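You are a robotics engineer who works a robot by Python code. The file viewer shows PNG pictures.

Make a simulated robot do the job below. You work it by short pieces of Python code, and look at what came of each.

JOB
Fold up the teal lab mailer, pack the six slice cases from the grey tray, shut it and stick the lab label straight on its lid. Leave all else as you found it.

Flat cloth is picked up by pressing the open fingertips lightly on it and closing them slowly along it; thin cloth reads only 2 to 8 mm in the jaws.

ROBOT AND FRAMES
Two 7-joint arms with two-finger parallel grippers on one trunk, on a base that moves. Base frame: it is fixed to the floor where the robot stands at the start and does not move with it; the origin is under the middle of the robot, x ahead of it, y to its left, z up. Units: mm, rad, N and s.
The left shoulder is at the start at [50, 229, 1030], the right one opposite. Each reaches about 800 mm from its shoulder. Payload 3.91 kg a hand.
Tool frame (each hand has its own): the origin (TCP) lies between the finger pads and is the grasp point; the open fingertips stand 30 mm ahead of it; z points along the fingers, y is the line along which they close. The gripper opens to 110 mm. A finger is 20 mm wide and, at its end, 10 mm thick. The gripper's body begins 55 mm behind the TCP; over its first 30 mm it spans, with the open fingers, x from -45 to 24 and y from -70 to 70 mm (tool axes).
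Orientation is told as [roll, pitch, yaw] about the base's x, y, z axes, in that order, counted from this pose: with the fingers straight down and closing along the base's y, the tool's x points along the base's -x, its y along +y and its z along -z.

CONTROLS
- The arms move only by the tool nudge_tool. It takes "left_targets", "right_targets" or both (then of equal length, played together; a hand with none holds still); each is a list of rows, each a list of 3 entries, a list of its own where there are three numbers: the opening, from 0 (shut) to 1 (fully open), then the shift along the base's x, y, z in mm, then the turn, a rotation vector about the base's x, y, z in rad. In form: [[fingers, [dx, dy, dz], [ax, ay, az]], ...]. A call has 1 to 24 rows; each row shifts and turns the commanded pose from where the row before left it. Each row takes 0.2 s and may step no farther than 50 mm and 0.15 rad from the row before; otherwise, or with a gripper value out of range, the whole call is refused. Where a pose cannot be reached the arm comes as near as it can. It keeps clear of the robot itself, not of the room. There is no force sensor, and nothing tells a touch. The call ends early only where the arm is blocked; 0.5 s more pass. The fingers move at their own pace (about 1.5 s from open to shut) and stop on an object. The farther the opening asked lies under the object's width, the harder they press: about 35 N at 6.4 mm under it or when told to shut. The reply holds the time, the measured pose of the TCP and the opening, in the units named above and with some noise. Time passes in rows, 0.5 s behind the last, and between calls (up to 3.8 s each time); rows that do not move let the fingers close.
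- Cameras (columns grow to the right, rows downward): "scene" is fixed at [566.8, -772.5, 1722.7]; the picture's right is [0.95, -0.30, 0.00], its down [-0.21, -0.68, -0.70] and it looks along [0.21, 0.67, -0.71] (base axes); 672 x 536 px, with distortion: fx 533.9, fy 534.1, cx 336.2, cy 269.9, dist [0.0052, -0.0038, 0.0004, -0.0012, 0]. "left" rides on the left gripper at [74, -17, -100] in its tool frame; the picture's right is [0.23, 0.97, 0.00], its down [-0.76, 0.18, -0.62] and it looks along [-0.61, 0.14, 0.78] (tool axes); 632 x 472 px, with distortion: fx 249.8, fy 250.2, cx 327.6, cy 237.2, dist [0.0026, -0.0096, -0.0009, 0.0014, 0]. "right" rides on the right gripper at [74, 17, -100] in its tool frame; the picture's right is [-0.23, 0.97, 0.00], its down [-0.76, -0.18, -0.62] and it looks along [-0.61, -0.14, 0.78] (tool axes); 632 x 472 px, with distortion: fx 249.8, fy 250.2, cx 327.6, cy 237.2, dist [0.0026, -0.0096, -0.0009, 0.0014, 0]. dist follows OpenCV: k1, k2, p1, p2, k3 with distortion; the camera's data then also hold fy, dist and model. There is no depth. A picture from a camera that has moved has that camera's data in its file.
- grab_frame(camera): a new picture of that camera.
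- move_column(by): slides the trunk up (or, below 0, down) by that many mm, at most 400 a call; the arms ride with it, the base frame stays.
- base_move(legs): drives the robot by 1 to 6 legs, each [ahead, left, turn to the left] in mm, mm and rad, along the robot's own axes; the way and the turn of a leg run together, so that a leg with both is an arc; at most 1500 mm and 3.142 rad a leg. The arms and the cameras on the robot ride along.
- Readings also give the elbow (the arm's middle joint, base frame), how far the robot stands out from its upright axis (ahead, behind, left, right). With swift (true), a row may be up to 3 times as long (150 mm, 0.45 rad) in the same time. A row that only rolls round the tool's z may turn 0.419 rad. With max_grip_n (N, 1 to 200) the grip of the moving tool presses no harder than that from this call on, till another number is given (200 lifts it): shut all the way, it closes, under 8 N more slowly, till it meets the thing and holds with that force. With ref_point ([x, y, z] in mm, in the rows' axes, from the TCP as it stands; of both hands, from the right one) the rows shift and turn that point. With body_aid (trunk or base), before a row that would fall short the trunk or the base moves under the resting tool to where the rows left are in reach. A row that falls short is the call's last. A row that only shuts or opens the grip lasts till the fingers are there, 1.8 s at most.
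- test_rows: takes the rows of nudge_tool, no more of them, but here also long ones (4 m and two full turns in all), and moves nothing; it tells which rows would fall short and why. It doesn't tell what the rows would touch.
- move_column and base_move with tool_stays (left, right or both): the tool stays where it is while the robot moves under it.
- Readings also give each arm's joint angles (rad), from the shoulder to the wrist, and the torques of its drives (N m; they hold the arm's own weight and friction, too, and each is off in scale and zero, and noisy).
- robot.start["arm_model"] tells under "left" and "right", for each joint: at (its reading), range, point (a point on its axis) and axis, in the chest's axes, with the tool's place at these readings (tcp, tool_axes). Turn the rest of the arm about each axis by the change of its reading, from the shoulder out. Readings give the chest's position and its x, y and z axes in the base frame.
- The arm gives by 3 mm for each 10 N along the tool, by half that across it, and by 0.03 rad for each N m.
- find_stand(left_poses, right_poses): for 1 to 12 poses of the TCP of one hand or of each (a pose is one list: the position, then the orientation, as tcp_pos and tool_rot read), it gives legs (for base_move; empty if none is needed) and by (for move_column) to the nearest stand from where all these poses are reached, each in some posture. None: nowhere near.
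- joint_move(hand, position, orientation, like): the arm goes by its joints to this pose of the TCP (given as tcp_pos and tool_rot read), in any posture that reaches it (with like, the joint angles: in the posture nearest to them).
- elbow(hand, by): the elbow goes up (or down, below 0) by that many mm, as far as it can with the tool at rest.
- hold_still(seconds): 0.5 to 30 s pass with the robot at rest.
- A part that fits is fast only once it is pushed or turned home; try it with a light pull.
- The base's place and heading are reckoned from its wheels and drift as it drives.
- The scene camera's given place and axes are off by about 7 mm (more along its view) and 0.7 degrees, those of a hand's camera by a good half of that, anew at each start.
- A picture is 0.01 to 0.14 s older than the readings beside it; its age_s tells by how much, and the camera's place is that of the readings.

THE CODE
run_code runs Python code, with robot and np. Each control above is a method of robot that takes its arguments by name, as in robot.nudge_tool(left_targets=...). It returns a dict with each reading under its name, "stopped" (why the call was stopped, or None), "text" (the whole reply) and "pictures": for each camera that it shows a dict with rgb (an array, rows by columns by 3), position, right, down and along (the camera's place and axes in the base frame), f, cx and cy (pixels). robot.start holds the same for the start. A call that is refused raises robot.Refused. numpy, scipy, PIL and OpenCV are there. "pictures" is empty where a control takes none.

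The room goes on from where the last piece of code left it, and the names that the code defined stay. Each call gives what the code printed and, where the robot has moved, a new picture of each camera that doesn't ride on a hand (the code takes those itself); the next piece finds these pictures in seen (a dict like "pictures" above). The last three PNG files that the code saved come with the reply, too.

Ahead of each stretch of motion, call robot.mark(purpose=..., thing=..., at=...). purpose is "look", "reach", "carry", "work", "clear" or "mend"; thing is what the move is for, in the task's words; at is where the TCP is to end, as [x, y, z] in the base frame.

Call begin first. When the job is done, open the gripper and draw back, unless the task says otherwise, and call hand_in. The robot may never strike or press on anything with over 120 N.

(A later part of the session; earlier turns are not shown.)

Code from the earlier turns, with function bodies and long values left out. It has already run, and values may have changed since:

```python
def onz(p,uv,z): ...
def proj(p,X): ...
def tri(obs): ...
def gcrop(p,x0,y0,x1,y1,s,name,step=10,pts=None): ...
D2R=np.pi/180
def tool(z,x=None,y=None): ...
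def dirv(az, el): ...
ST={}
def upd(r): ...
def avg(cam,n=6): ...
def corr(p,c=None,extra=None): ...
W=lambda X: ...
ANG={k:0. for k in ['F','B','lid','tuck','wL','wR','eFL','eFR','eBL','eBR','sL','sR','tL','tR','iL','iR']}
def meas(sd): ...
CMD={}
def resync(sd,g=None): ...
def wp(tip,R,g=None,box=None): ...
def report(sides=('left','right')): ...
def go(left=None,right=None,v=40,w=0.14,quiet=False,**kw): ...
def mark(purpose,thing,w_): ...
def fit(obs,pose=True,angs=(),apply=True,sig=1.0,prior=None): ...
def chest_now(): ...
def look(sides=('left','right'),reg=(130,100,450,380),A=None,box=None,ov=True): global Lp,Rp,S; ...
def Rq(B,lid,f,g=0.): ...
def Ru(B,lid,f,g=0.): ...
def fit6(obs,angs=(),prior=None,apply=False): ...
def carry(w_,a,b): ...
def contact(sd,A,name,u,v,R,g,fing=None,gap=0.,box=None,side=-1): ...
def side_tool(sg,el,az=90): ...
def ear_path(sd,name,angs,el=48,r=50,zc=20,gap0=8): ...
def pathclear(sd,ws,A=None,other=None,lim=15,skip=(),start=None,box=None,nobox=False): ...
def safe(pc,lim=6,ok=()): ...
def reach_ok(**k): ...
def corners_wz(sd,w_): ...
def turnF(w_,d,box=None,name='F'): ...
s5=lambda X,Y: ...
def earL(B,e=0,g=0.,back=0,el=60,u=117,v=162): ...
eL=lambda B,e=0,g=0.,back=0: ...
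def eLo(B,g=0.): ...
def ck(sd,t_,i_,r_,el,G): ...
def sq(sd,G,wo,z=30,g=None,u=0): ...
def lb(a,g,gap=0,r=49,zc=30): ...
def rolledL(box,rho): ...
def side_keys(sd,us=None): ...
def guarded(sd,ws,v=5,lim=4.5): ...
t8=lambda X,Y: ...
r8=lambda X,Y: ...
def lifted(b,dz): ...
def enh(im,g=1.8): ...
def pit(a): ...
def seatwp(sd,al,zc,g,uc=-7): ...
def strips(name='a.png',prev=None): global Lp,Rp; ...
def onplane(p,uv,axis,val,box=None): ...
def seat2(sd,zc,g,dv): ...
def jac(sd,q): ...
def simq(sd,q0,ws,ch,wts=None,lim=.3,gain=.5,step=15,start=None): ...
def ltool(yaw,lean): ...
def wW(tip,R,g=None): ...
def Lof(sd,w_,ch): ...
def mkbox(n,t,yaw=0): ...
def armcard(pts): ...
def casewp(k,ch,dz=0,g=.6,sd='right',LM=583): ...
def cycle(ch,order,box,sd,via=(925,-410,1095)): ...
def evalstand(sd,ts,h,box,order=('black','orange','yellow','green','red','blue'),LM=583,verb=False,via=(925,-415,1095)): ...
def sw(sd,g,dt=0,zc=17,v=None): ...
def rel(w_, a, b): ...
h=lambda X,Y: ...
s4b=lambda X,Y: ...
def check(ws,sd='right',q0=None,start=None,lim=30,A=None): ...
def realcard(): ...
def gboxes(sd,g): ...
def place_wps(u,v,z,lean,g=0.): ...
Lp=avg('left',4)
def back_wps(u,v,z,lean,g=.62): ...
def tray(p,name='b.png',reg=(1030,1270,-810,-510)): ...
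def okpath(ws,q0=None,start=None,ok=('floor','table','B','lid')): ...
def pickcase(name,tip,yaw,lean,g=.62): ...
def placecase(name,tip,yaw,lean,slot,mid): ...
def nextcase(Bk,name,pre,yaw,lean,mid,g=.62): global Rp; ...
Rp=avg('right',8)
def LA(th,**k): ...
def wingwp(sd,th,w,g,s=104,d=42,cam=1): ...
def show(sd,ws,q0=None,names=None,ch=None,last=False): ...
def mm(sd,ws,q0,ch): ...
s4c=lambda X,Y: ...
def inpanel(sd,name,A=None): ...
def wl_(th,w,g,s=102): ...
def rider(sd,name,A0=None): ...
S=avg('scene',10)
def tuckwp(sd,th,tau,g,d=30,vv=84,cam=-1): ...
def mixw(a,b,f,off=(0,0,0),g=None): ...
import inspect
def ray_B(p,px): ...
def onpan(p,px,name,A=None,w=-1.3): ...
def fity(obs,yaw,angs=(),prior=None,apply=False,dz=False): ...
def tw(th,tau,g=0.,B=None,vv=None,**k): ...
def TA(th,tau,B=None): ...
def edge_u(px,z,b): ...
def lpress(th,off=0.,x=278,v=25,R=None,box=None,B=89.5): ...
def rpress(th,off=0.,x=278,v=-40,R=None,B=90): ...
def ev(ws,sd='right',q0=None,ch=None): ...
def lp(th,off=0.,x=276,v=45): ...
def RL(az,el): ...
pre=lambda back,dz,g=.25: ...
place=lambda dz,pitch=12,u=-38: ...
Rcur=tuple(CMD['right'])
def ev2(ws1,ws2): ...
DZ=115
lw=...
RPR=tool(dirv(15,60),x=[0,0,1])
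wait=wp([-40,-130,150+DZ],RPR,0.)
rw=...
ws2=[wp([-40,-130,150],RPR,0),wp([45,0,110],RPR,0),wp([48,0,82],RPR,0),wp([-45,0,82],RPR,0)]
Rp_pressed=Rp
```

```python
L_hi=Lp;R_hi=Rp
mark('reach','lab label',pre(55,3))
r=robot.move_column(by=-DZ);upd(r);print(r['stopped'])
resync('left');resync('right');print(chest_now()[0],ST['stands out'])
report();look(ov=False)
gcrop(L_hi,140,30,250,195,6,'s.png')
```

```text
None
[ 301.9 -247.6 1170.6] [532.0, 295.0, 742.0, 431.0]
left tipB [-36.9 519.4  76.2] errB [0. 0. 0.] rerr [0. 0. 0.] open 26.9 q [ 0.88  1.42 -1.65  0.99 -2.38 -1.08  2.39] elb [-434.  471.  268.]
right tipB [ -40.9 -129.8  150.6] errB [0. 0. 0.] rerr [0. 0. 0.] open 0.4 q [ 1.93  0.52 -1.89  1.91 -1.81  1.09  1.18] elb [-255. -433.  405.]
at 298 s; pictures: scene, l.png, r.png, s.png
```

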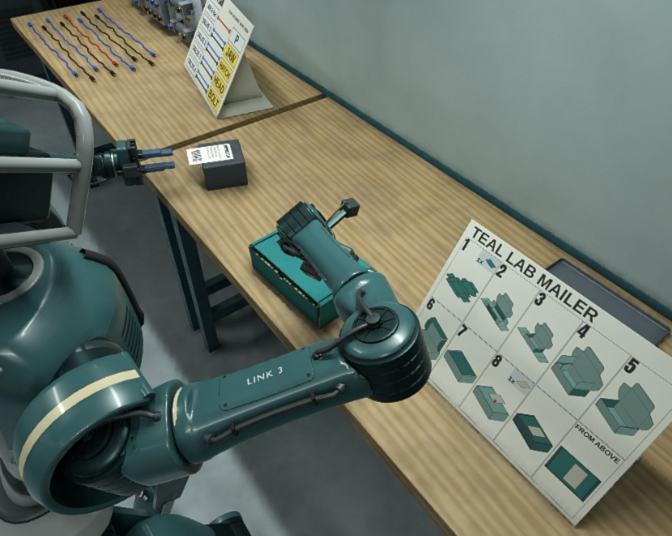

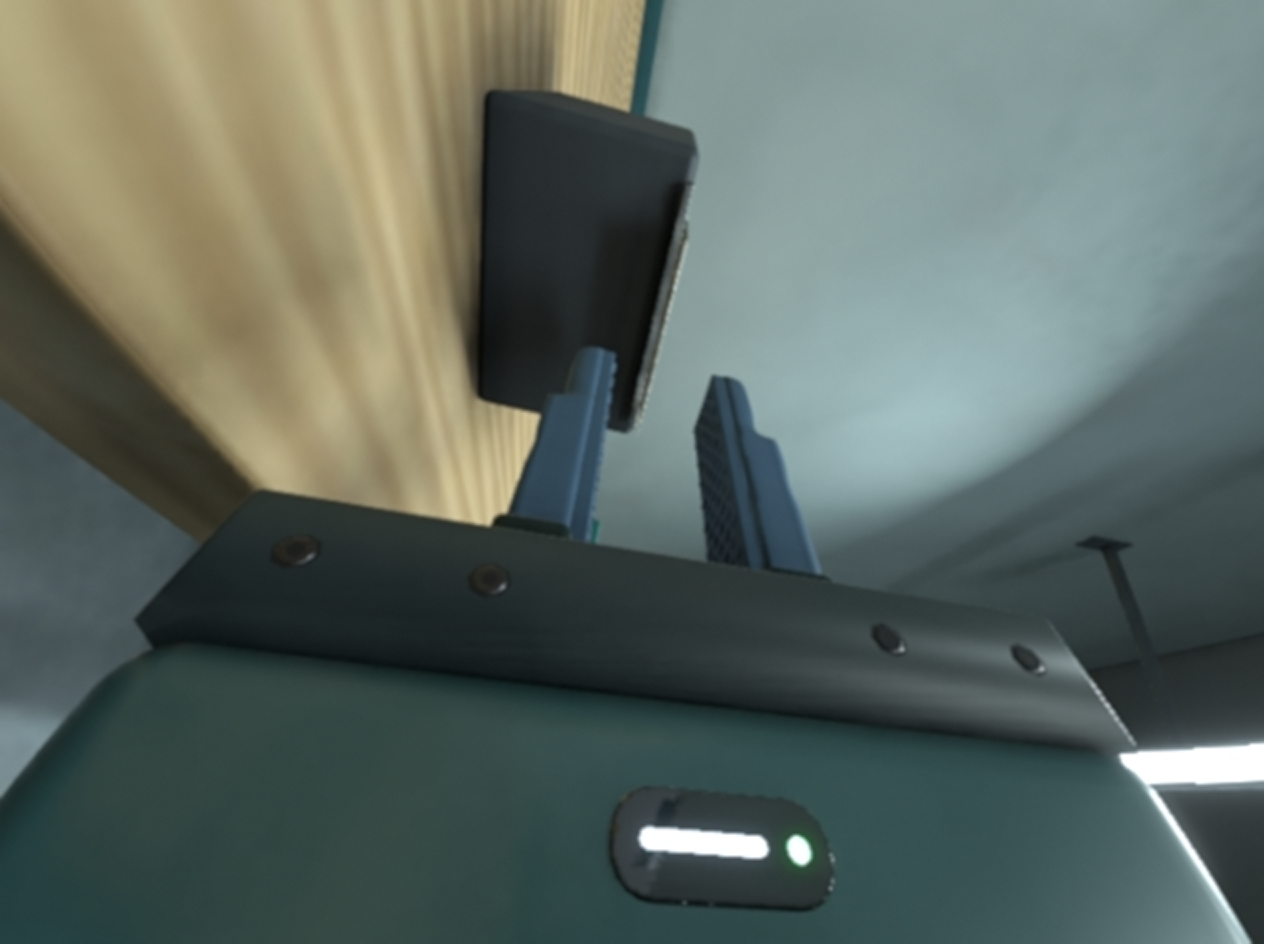

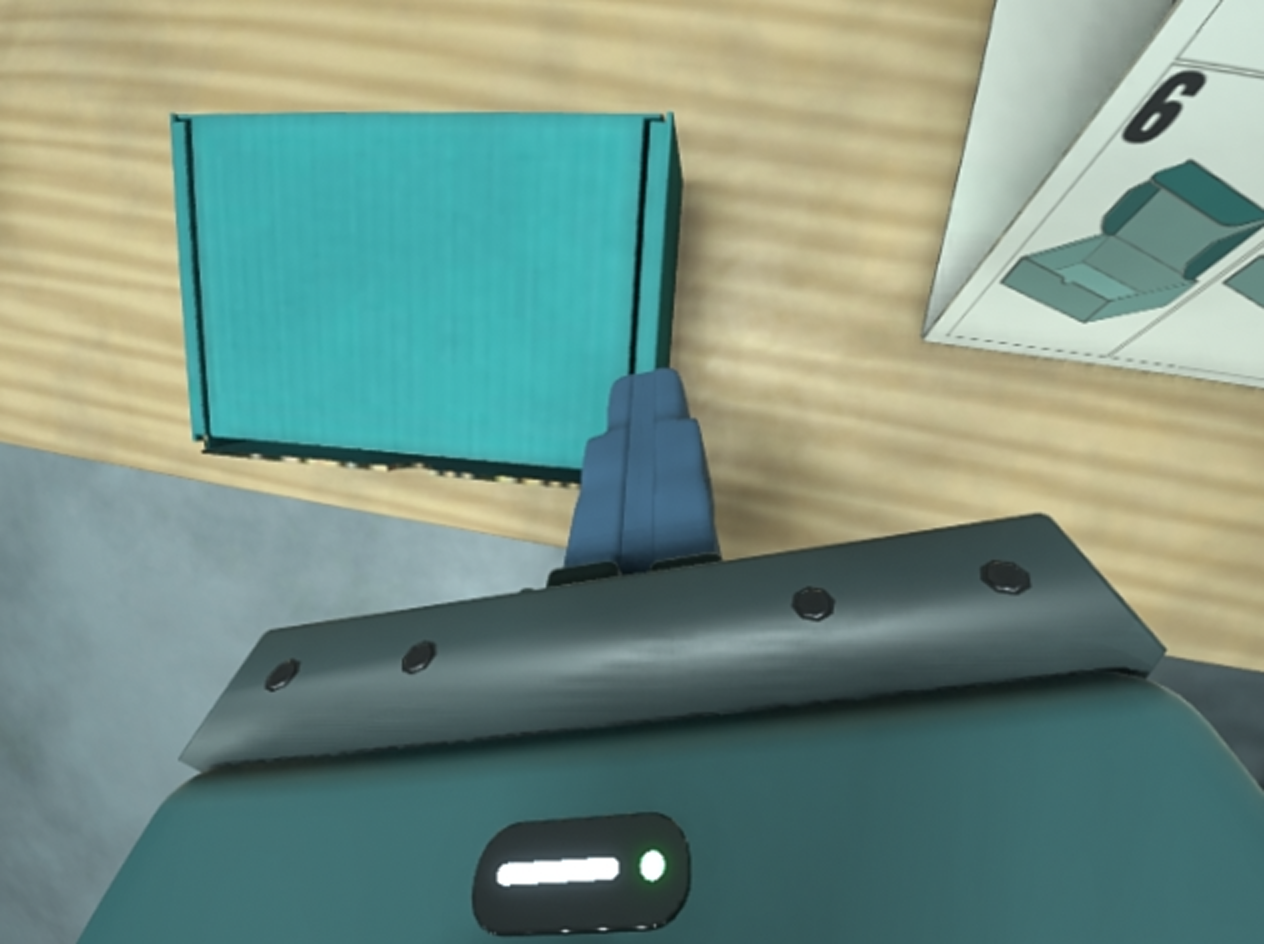

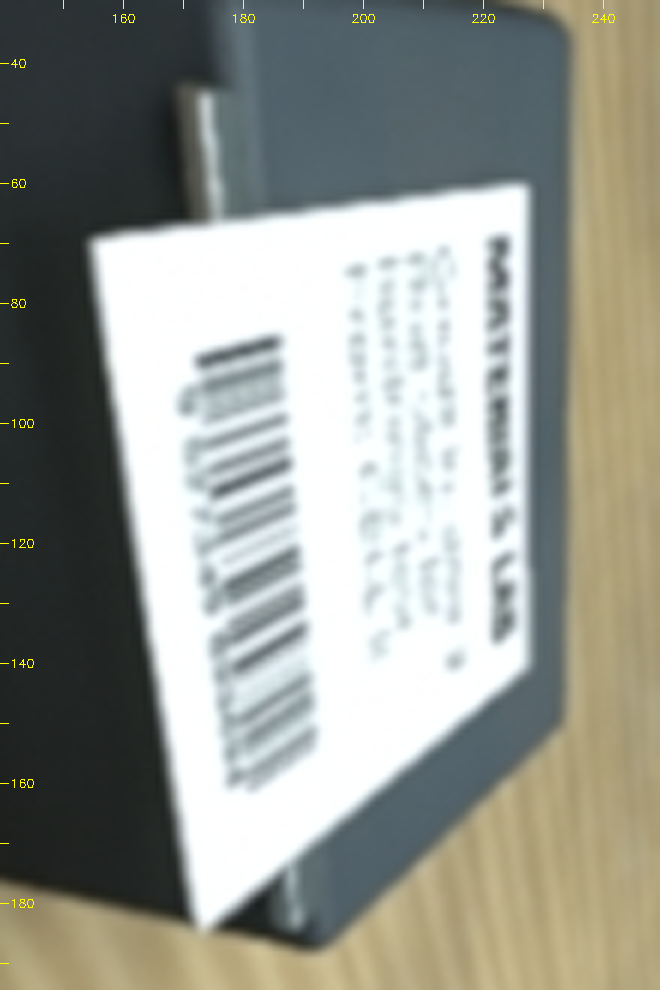

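```python
gcrop(Lp,295,80,375,230,7,'a.png')
print(np.array(corr(Lp)['position']).round(1),np.array(corr(L_hi)['position']).round(1),(meas('left')[0]+30*meas('left')[1][:,2]).round(1))
for z in (928,930,932,934):
    P=[np.array(onz(corr(L_hi),px,z)).ravel() for px in [(154,69.2),(172.5,185.5),(228,141),(227.8,60)]]
    print(z,[p[:2].round(1).tolist() for p in P],[proj(corr(Lp),p)[0].round(1).tolist() for p in P])
```

```text
[399.4 560.7 926.6] [ 397.3  562.6 1040.6] [529.5 489.8 935.5]
928 [[579.7, 522.2], [579.8, 439.3], [706.6, 436.4], [707.8, 520.5]] [[329.8, 115.2], [307.1, 216.8], [318.1, 164.0], [334.6, 89.7]]
930 [[576.5, 522.9], [576.6, 441.5], [701.1, 438.6], [702.2, 521.2]] [[332.8, 116.0], [309.4, 217.3], [319.6, 164.4], [336.4, 90.2]]
932 [[573.2, 523.6], [573.3, 443.7], [695.6, 440.9], [696.7, 521.9]] [[336.0, 116.8], [311.8, 217.8], [321.3, 164.8], [338.4, 90.7]]
934 [[570.0, 524.3], [570.1, 445.9], [690.1, 443.1], [691.2, 522.7]] [[339.2, 117.6], [314.3, 218.4], [323.0, 165.2], [340.4, 91.2]]
at 298 s; pictures: a.png
```

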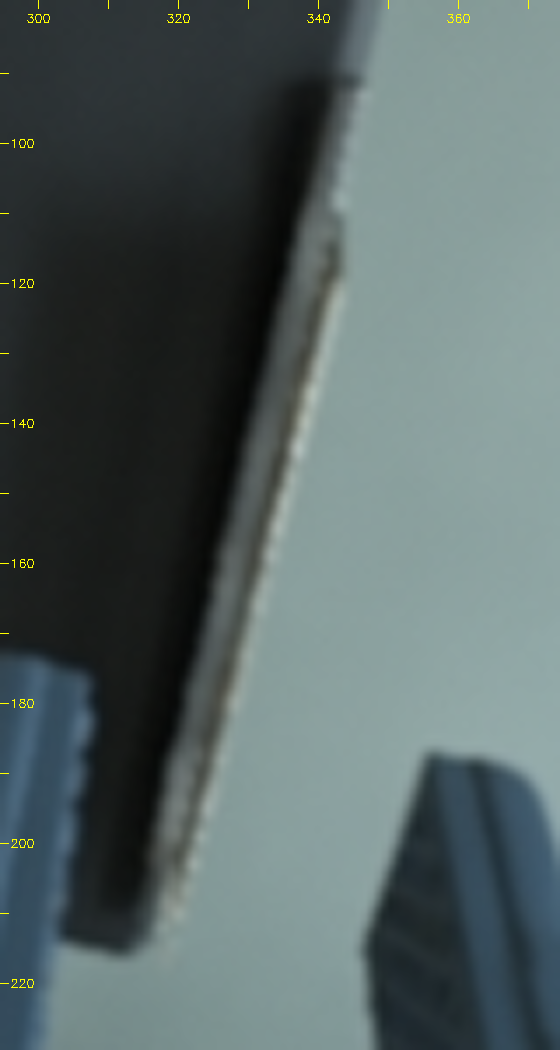

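```python
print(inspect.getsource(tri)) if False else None
def tri2(p1,a,p2,b_):
    A_=np.zeros((3,3));bb=np.zeros(3)
    for p,px in ((p1,a),(p2,b_)):
        c=corr(p);d=np.array(c['right'])*(px[0]-c['cx'])/c['f']+np.array(c['down'])*(px[1]-c['cy'])/c['f']+np.array(c['along']);d/=np.linalg.norm(d)
        M=np.eye(3)-np.outer(d,d);A_+=M;bb+=M@np.array(c['position'])
    return np.linalg.solve(A_,bb)
print('corner L',tri2(L_hi,(154,69.2),Lp,(344,119)).round(1),'corner R',tri2(L_hi,(172.5,185.5),Lp,(319,219)).round(1))
print('lip',tri2(L_hi,(173.5,44),Lp,(346.5,92)).round(1),'block bottom corner',tri2(L_hi,h(137,2),Lp,h(487,94)).round(1),tri2(L_hi,h(223,338),Lp,h(478,398)).round(1))
```

```text
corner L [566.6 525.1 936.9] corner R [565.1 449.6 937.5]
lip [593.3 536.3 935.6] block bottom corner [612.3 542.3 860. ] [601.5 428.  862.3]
at 298 s; pictures: none, as the robot has not moved
```

```python
def bw(tip,R,g):
    "waypoint from a base-frame fingertip; R in W"
    return wW(W(np.array(tip,float)),R,g)
RG=RL(-20.5,1)
g1=bw([560,487.3,936.7],RG,.22);g2=bw([583,487.3,936.7],RG,.15);g3=bw([583,487.3,936.7],RG,0)
show('left',[g1,g2])
mark('reach','lab label',g3)
go(left=[g1,g2],v=20,quiet=True)
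print((meas('left')[0]+30*meas('left')[1][:,2]).round(1),ST['left_opening'])
look(sides=('left',),ov=False);gcrop(Lp,250,60,420,280,4,'l.png')
```

```text
l 0 [ 0.9   1.36 -1.63  0.94 -2.38 -1.06  2.39] m 0.48 err 0 card 649 elb [ 293.  196. 1117.] wrist rel [ 317.  666. -230.]
l 1 [ 0.93  1.31 -1.62  0.91 -2.4  -1.03  2.41] m 0.46 err 0 card 649 elb [ 306.  192. 1110.] wrist rel [ 338.  657. -230.]
[583.1 487.6 938.5] 15.8
at 300 s; pictures: scene, s.png, l.png
```

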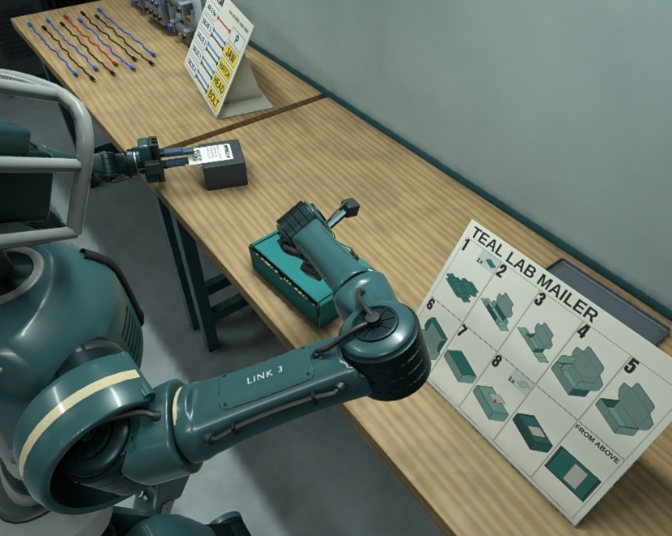

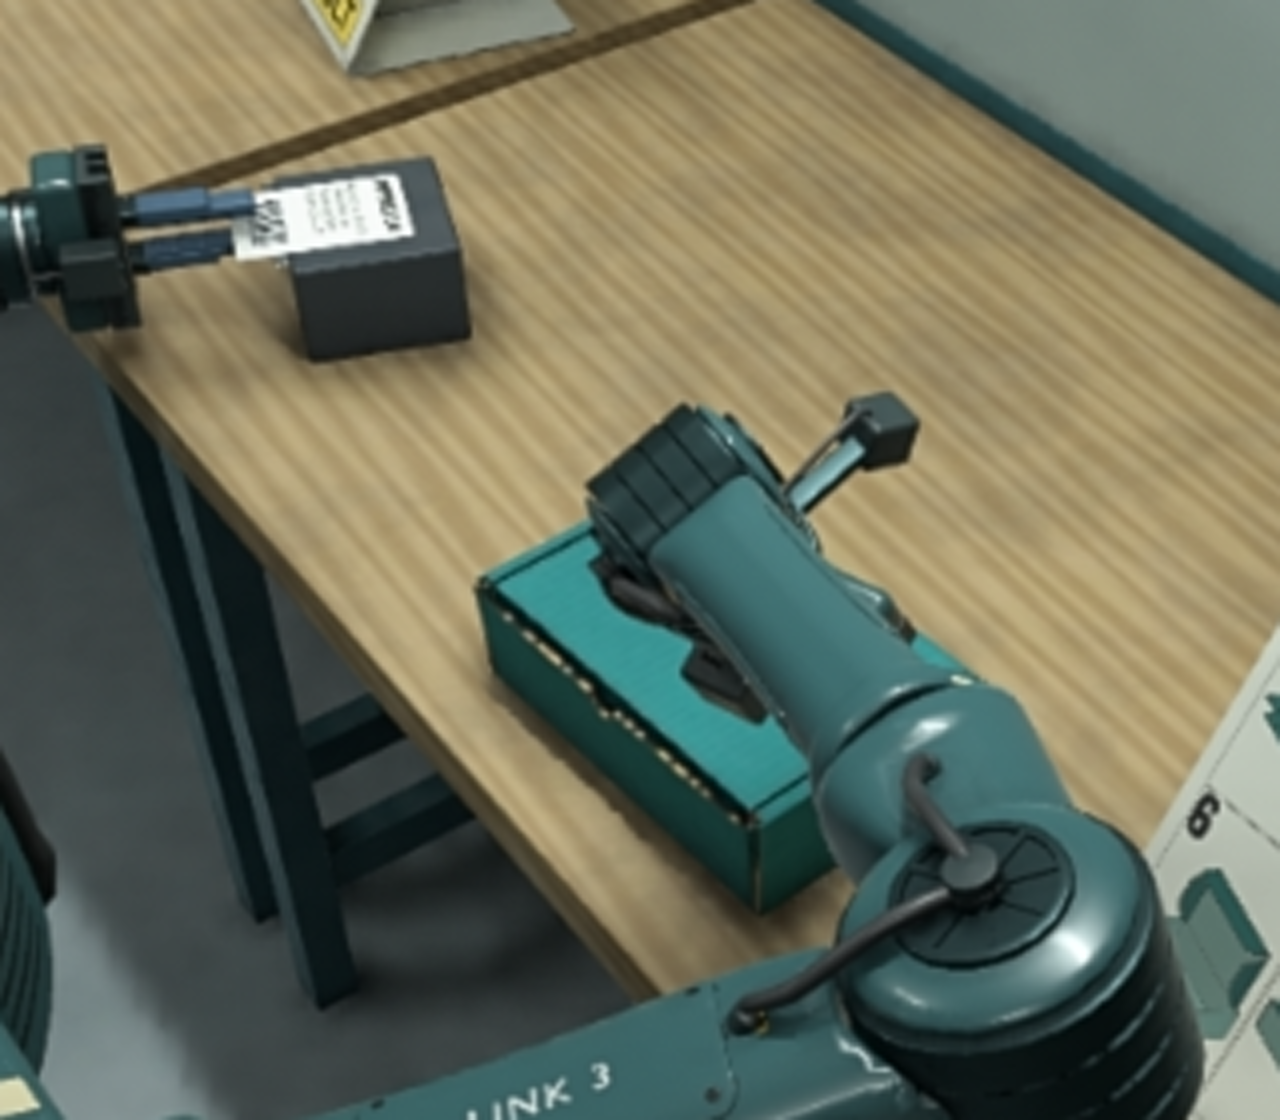

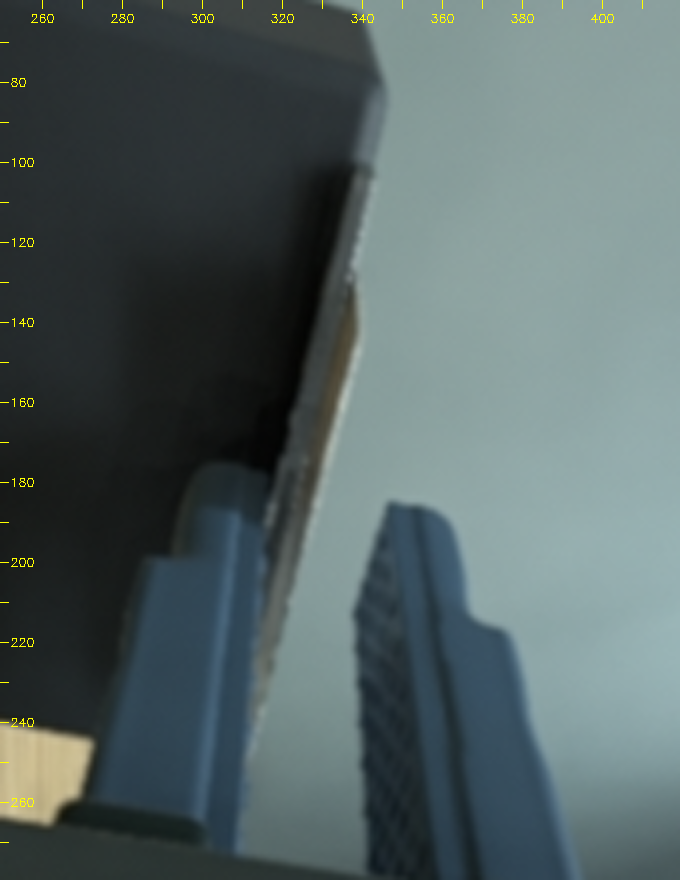

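```python
g3=bw([583,487.3,935.6],RG,0)
go(left=[g3,g3],quiet=True)
print((meas('left')[0]+30*meas('left')[1][:,2]).round(1),ST['left_opening'],ST['left_joint torques'])
L_g=avg('left',3)
p1=bw([578,487.3,946],RL(-20.5,6),0)
mark('work','lab label',p1)
go(left=[p1],v=5,w=.05,quiet=True)
print((meas('left')[0]+30*meas('left')[1][:,2]).round(1),ST['left_opening'],ST['left_joint torques'])
look(sides=('left',),ov=False);gcrop(L_g,250,60,420,280,4,'a.png');gcrop(Lp,230,40,420,280,4,'l.png');gcrop(S,130,115,270,205,8,'s.png')
```

```text
[584.2 488.  937.6] 0.2 [10.98, 9.67, 3.15, -1.5, 0.42, -0.73, 0.0]
[577.5 487.2 946.7] 0.2 [10.27, 8.57, 3.37, -1.3, 0.43, -0.85, -0.01]
at 301 s; pictures: scene, a.png, l.png, s.png
```

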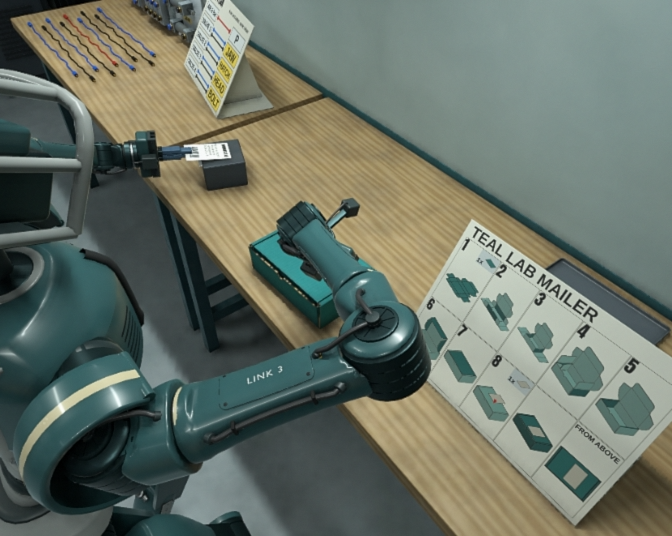

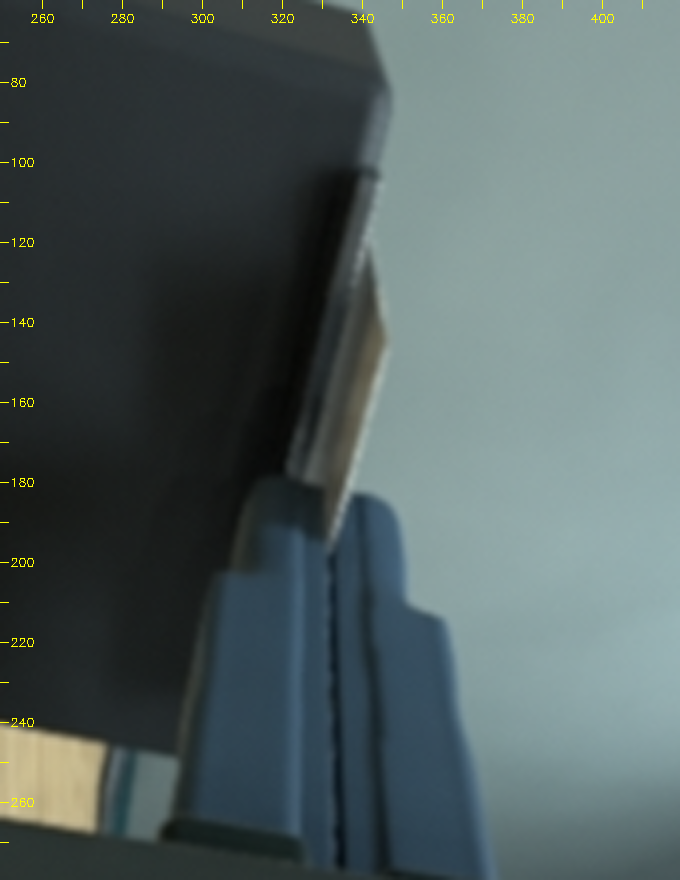

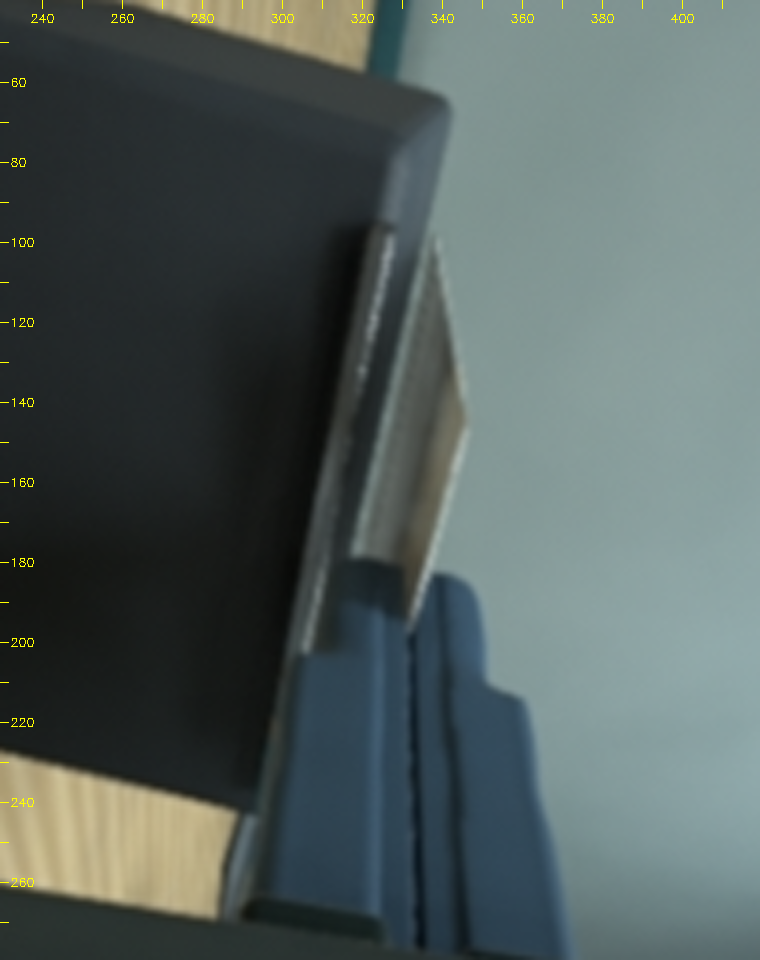

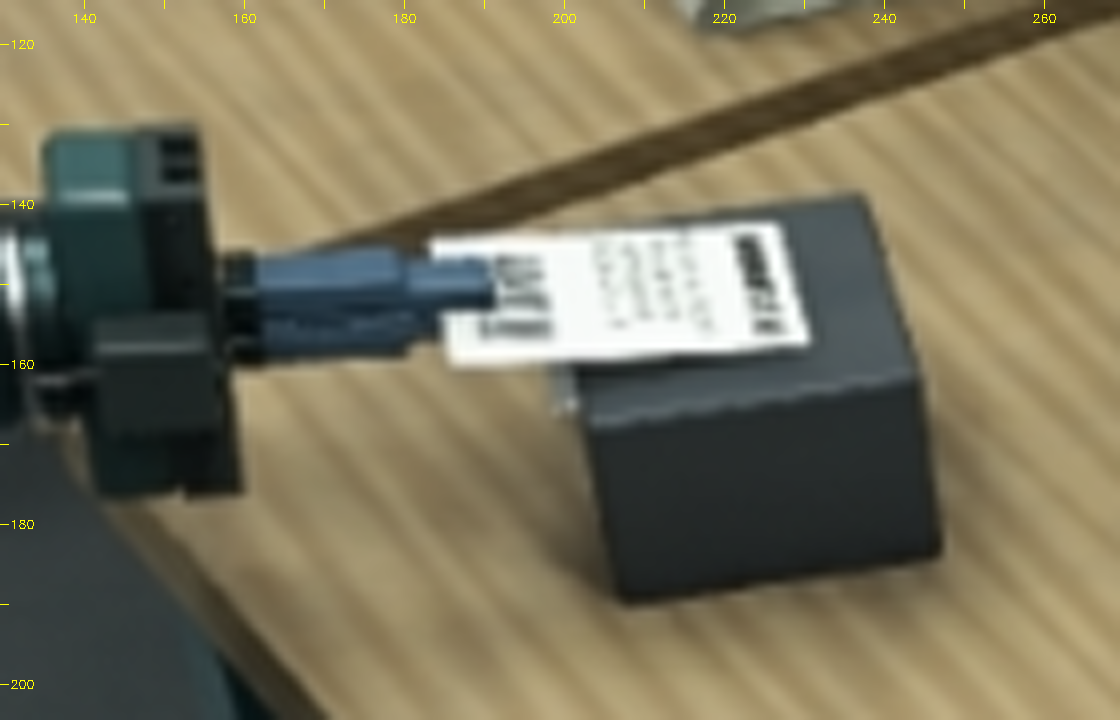

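```python
p2=bw([570,485,968],RL(-20,3),0);p3=bw([565,470,995],RL(-19,0),0)
mark('carry','lab label',place(45,3))
go(left=[p2,p3],v=18,quiet=True)
print((meas('left')[0]+30*meas('left')[1][:,2]).round(1),ST['left_opening'])
look(sides=('left',),ov=False);gcrop(Lp,230,40,420,280,4,'l.png');gcrop(S,130,100,270,205,8,'s.png')
```

```text
[564.7 469.8 998.4] 0.2
at 303 s; pictures: scene, l.png, s.png
```

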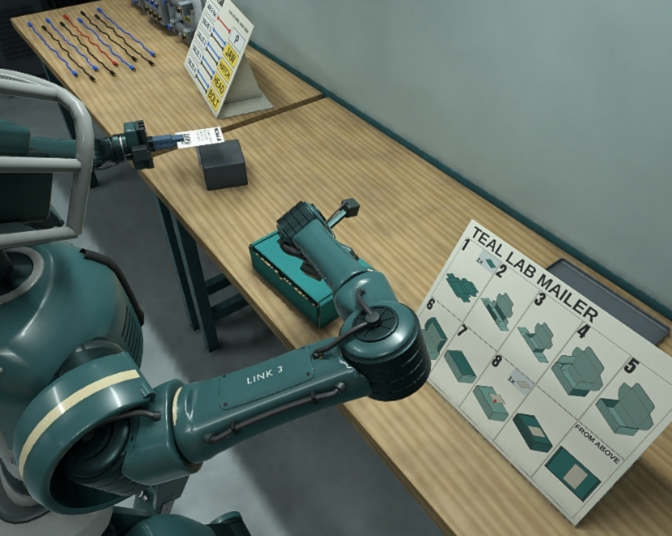

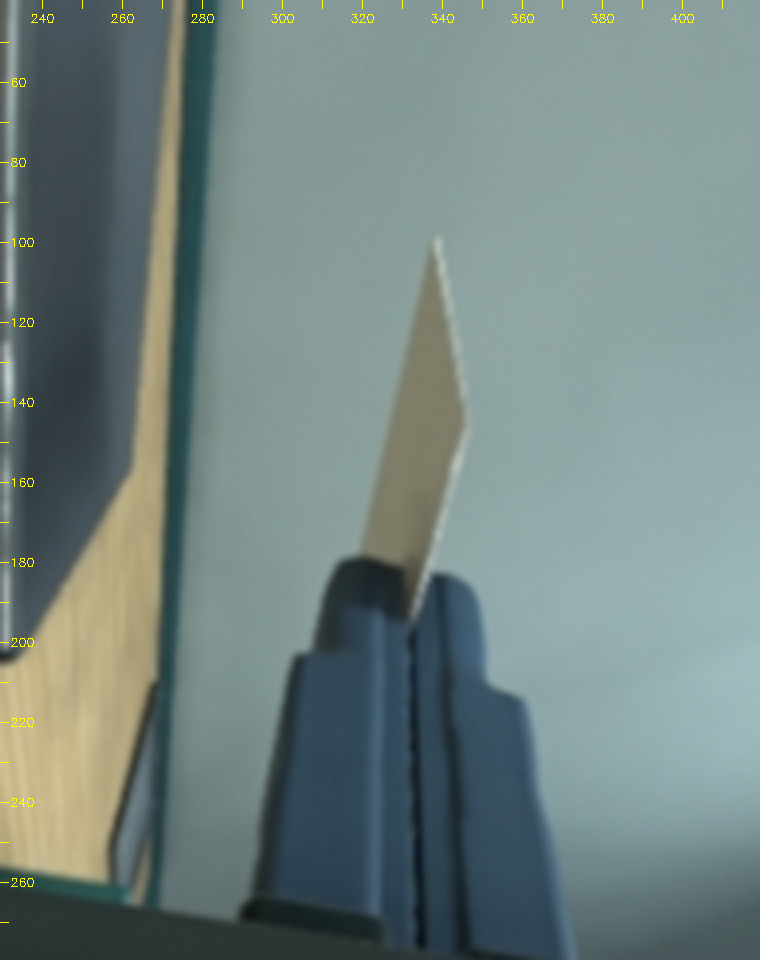

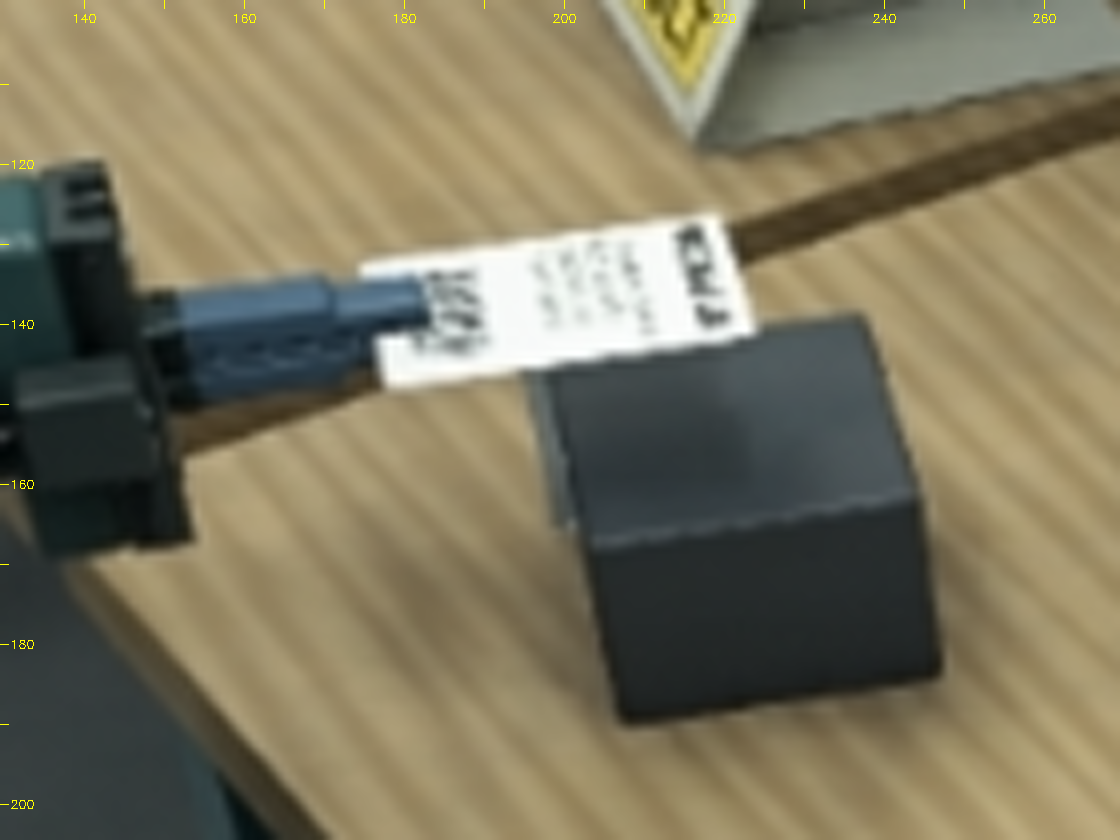

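```python
Rp=avg('right',4)
gcrop(Rp,75,45,125,85,14,'a.png');gcrop(Rp,300,45,350,85,14,'b.png');gcrop(Rp,85,200,135,240,14,'c.png')
p,R=meas('left');c=corr(Lp)
def in_tool(px,yv=0.):
    d=np.array(c['right'])*(px[0]-c['cx'])/c['f']+np.array(c['down'])*(px[1]-c['cy'])/c['f']+np.array(c['along']);o=R.T@(np.array(c['position'])-p);d=R.T@d
    return o,d
for px in [(338.7,97.5),(346.5,146),(332.5,195)]:
    o,d=in_tool(px);print(px,'on y=0',(o+d*(0-o[1])/d[1]).round(1),'on x=38',(o+d*(38-o[0])/d[0]).round(1))
```

```text
(338.7, 97.5) on y=0 [ 38.7   0.  115. ] on x=38 [ 38.    0.3 119.5]
(346.5, 146) on y=0 [37.8  0.   8.6] on x=38 [38.  -0.1  8.1]
(332.5, 195) on y=0 [13.4  0.   8.7] on x=38 [ 38.   -6.9 -37.3]
at 303 s; pictures: a.png, b.png, c.png
```

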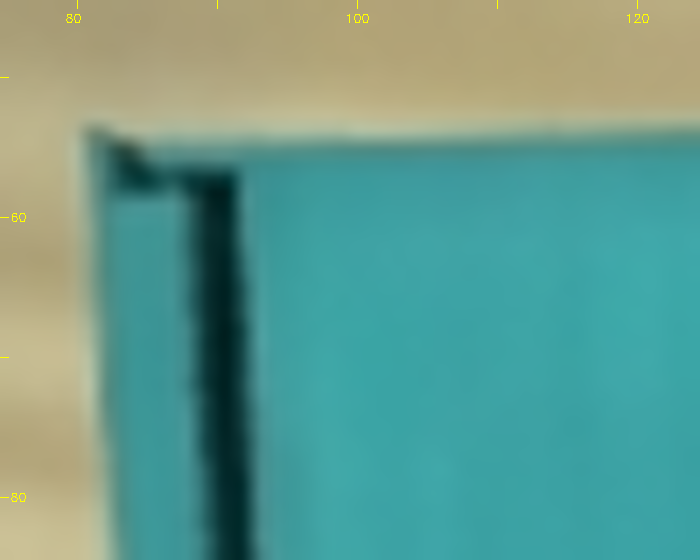

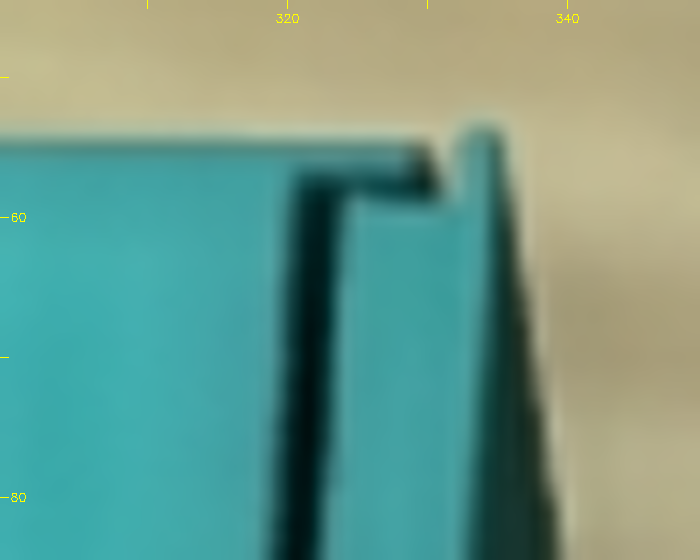

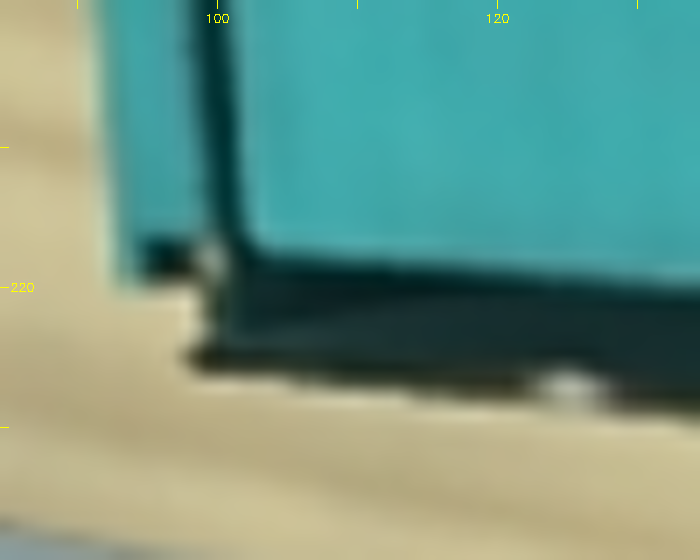

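```python
ANG.update(TA(0,90,90))
obsR=[(Rp,'sL',(77,190.7,-1.3),(80.5,53.5)),(Rp,'sR',(77,-190.7,-1.3),(335.3,53.3)),(Rp,'sL',(-77,190.7,-1.3),(92.8,220)),(Rp,'lid',(298,108,-1.3),(102.5,217))]
b,A=fit(obsR,apply=True)
report()
e=meas('left')[0]-CMD['left'][0];CMD['left'][0]=CMD['left'][0]+e
def place(dz,pitch=8.5,u=-35,v=0,yaw=0,g=0): return wp([u,v,75.8+97*np.sin(8.5*D2R)+dz],RL(yaw,pitch),g)
lw=[wW([690,140,997],RL(-12,0),0),wW([700,0,995],RL(-5,0),0),wp([-35,90,125],RL(-3,2),0),place(20,5)]
show('left',lw);print(pathclear('left',lw,lim=45,other=tuple(CMD['right'])))
print(reach_ok(left=lw))
```

```text
res [[-0.5, 0.8], [2.0, -0.5], [-0.0, -0.0], [-2.0, 0.1]]
box W [ 742.8 -238.7  859.3] yaw 4.79 {}
left tipB [-10.6 489.6 139.1] errB [-0.3  0.1  3.5] rerr [-0.002  0.004 -0.003] open 0.2 q [ 1.    1.53 -1.58  1.23 -2.42 -0.88  2.4 ] elb [-451.  483.  297.]
right tipB [ -40.4 -126.6  149.3] errB [ 0.   0.3 -1.2] rerr [-0.006  0.008 -0.001] open 0.4 q [ 1.93  0.52 -1.89  1.9  -1.81  1.1   1.18] elb [-252. -429.  405.]
l 0 [ 1.01  1.62 -1.61  1.79 -1.78 -0.6   1.64] m 0.53 err 0 card 649 elb [ 228.  206. 1168.] wrist rel [ 298.  509. -174.]
l 1 [ 1.01  1.41 -1.63  2.16 -0.9  -0.83  0.63] m 0.36 err 0 card 544 elb [ 284.  200. 1133.] wrist rel [ 297.  342. -176.]
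l 2 [ 0.99  0.87 -1.63  2.23 -0.61 -1.4   0.16] m 0.27 err 0 card 401 elb [ 408.  127. 1051.] wrist rel [ 289.  165. -179.]
l 3 [ 0.96  0.51 -1.61  2.07 -0.54 -1.62  0.04] m 0.32 err 0 card 327 elb [ 463.   39. 1010.] wrist rel [ 293.   63. -182.]
{'F': (27, 'F-', '35/36'), 'eFL': (37, 'body', '25/36'), 'sL': (39, 'F-', '27/36'), 'tL': (39, 'F-', '27/36'), 'lid': (23, 'F-', '35/36'), 'tuck': (24, 'F-', '35/36'), 'wL': (38, 'F-', '28/36'), 'iL': (39, 'F-', '27/36')}
every row is in reach
True
at 303 s; pictures: scene
```

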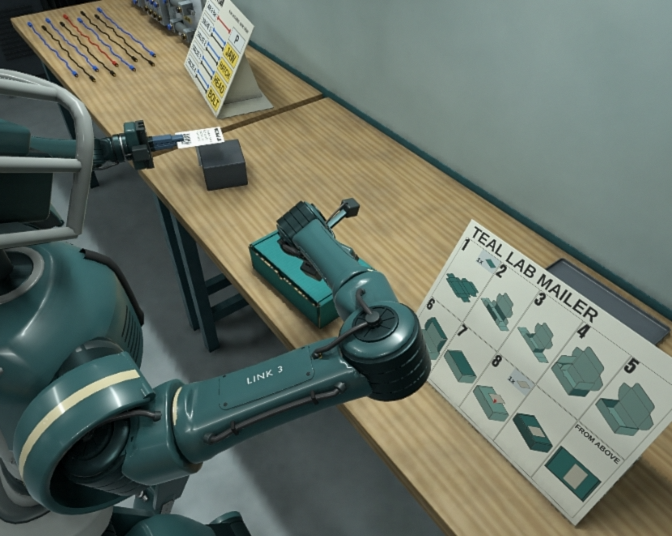

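```python
mark('carry','lab label',place(0))
go(left=lw,v=36,w=.1,quiet=True)
report();look(ov=False)
```

```text
left tipB [-32.1   0.8 107.9] errB [ 2.9  0.8 -2.2] rerr [-0.001  0.003 -0.002] open 0.2 q [ 0.96  0.51 -1.6   2.06 -0.53 -1.6   0.04] elb [-255.  299.  147.]
right tipB [ -40.5 -126.5  149.4] errB [-0.   0.4 -1.1] rerr [-0.006  0.008 -0.001] open 0.4 q [ 1.93  0.52 -1.89  1.9  -1.81  1.1   1.18] elb [-252. -429.  405.]
at 306 s; pictures: scene, l.png, r.png, s.png
```

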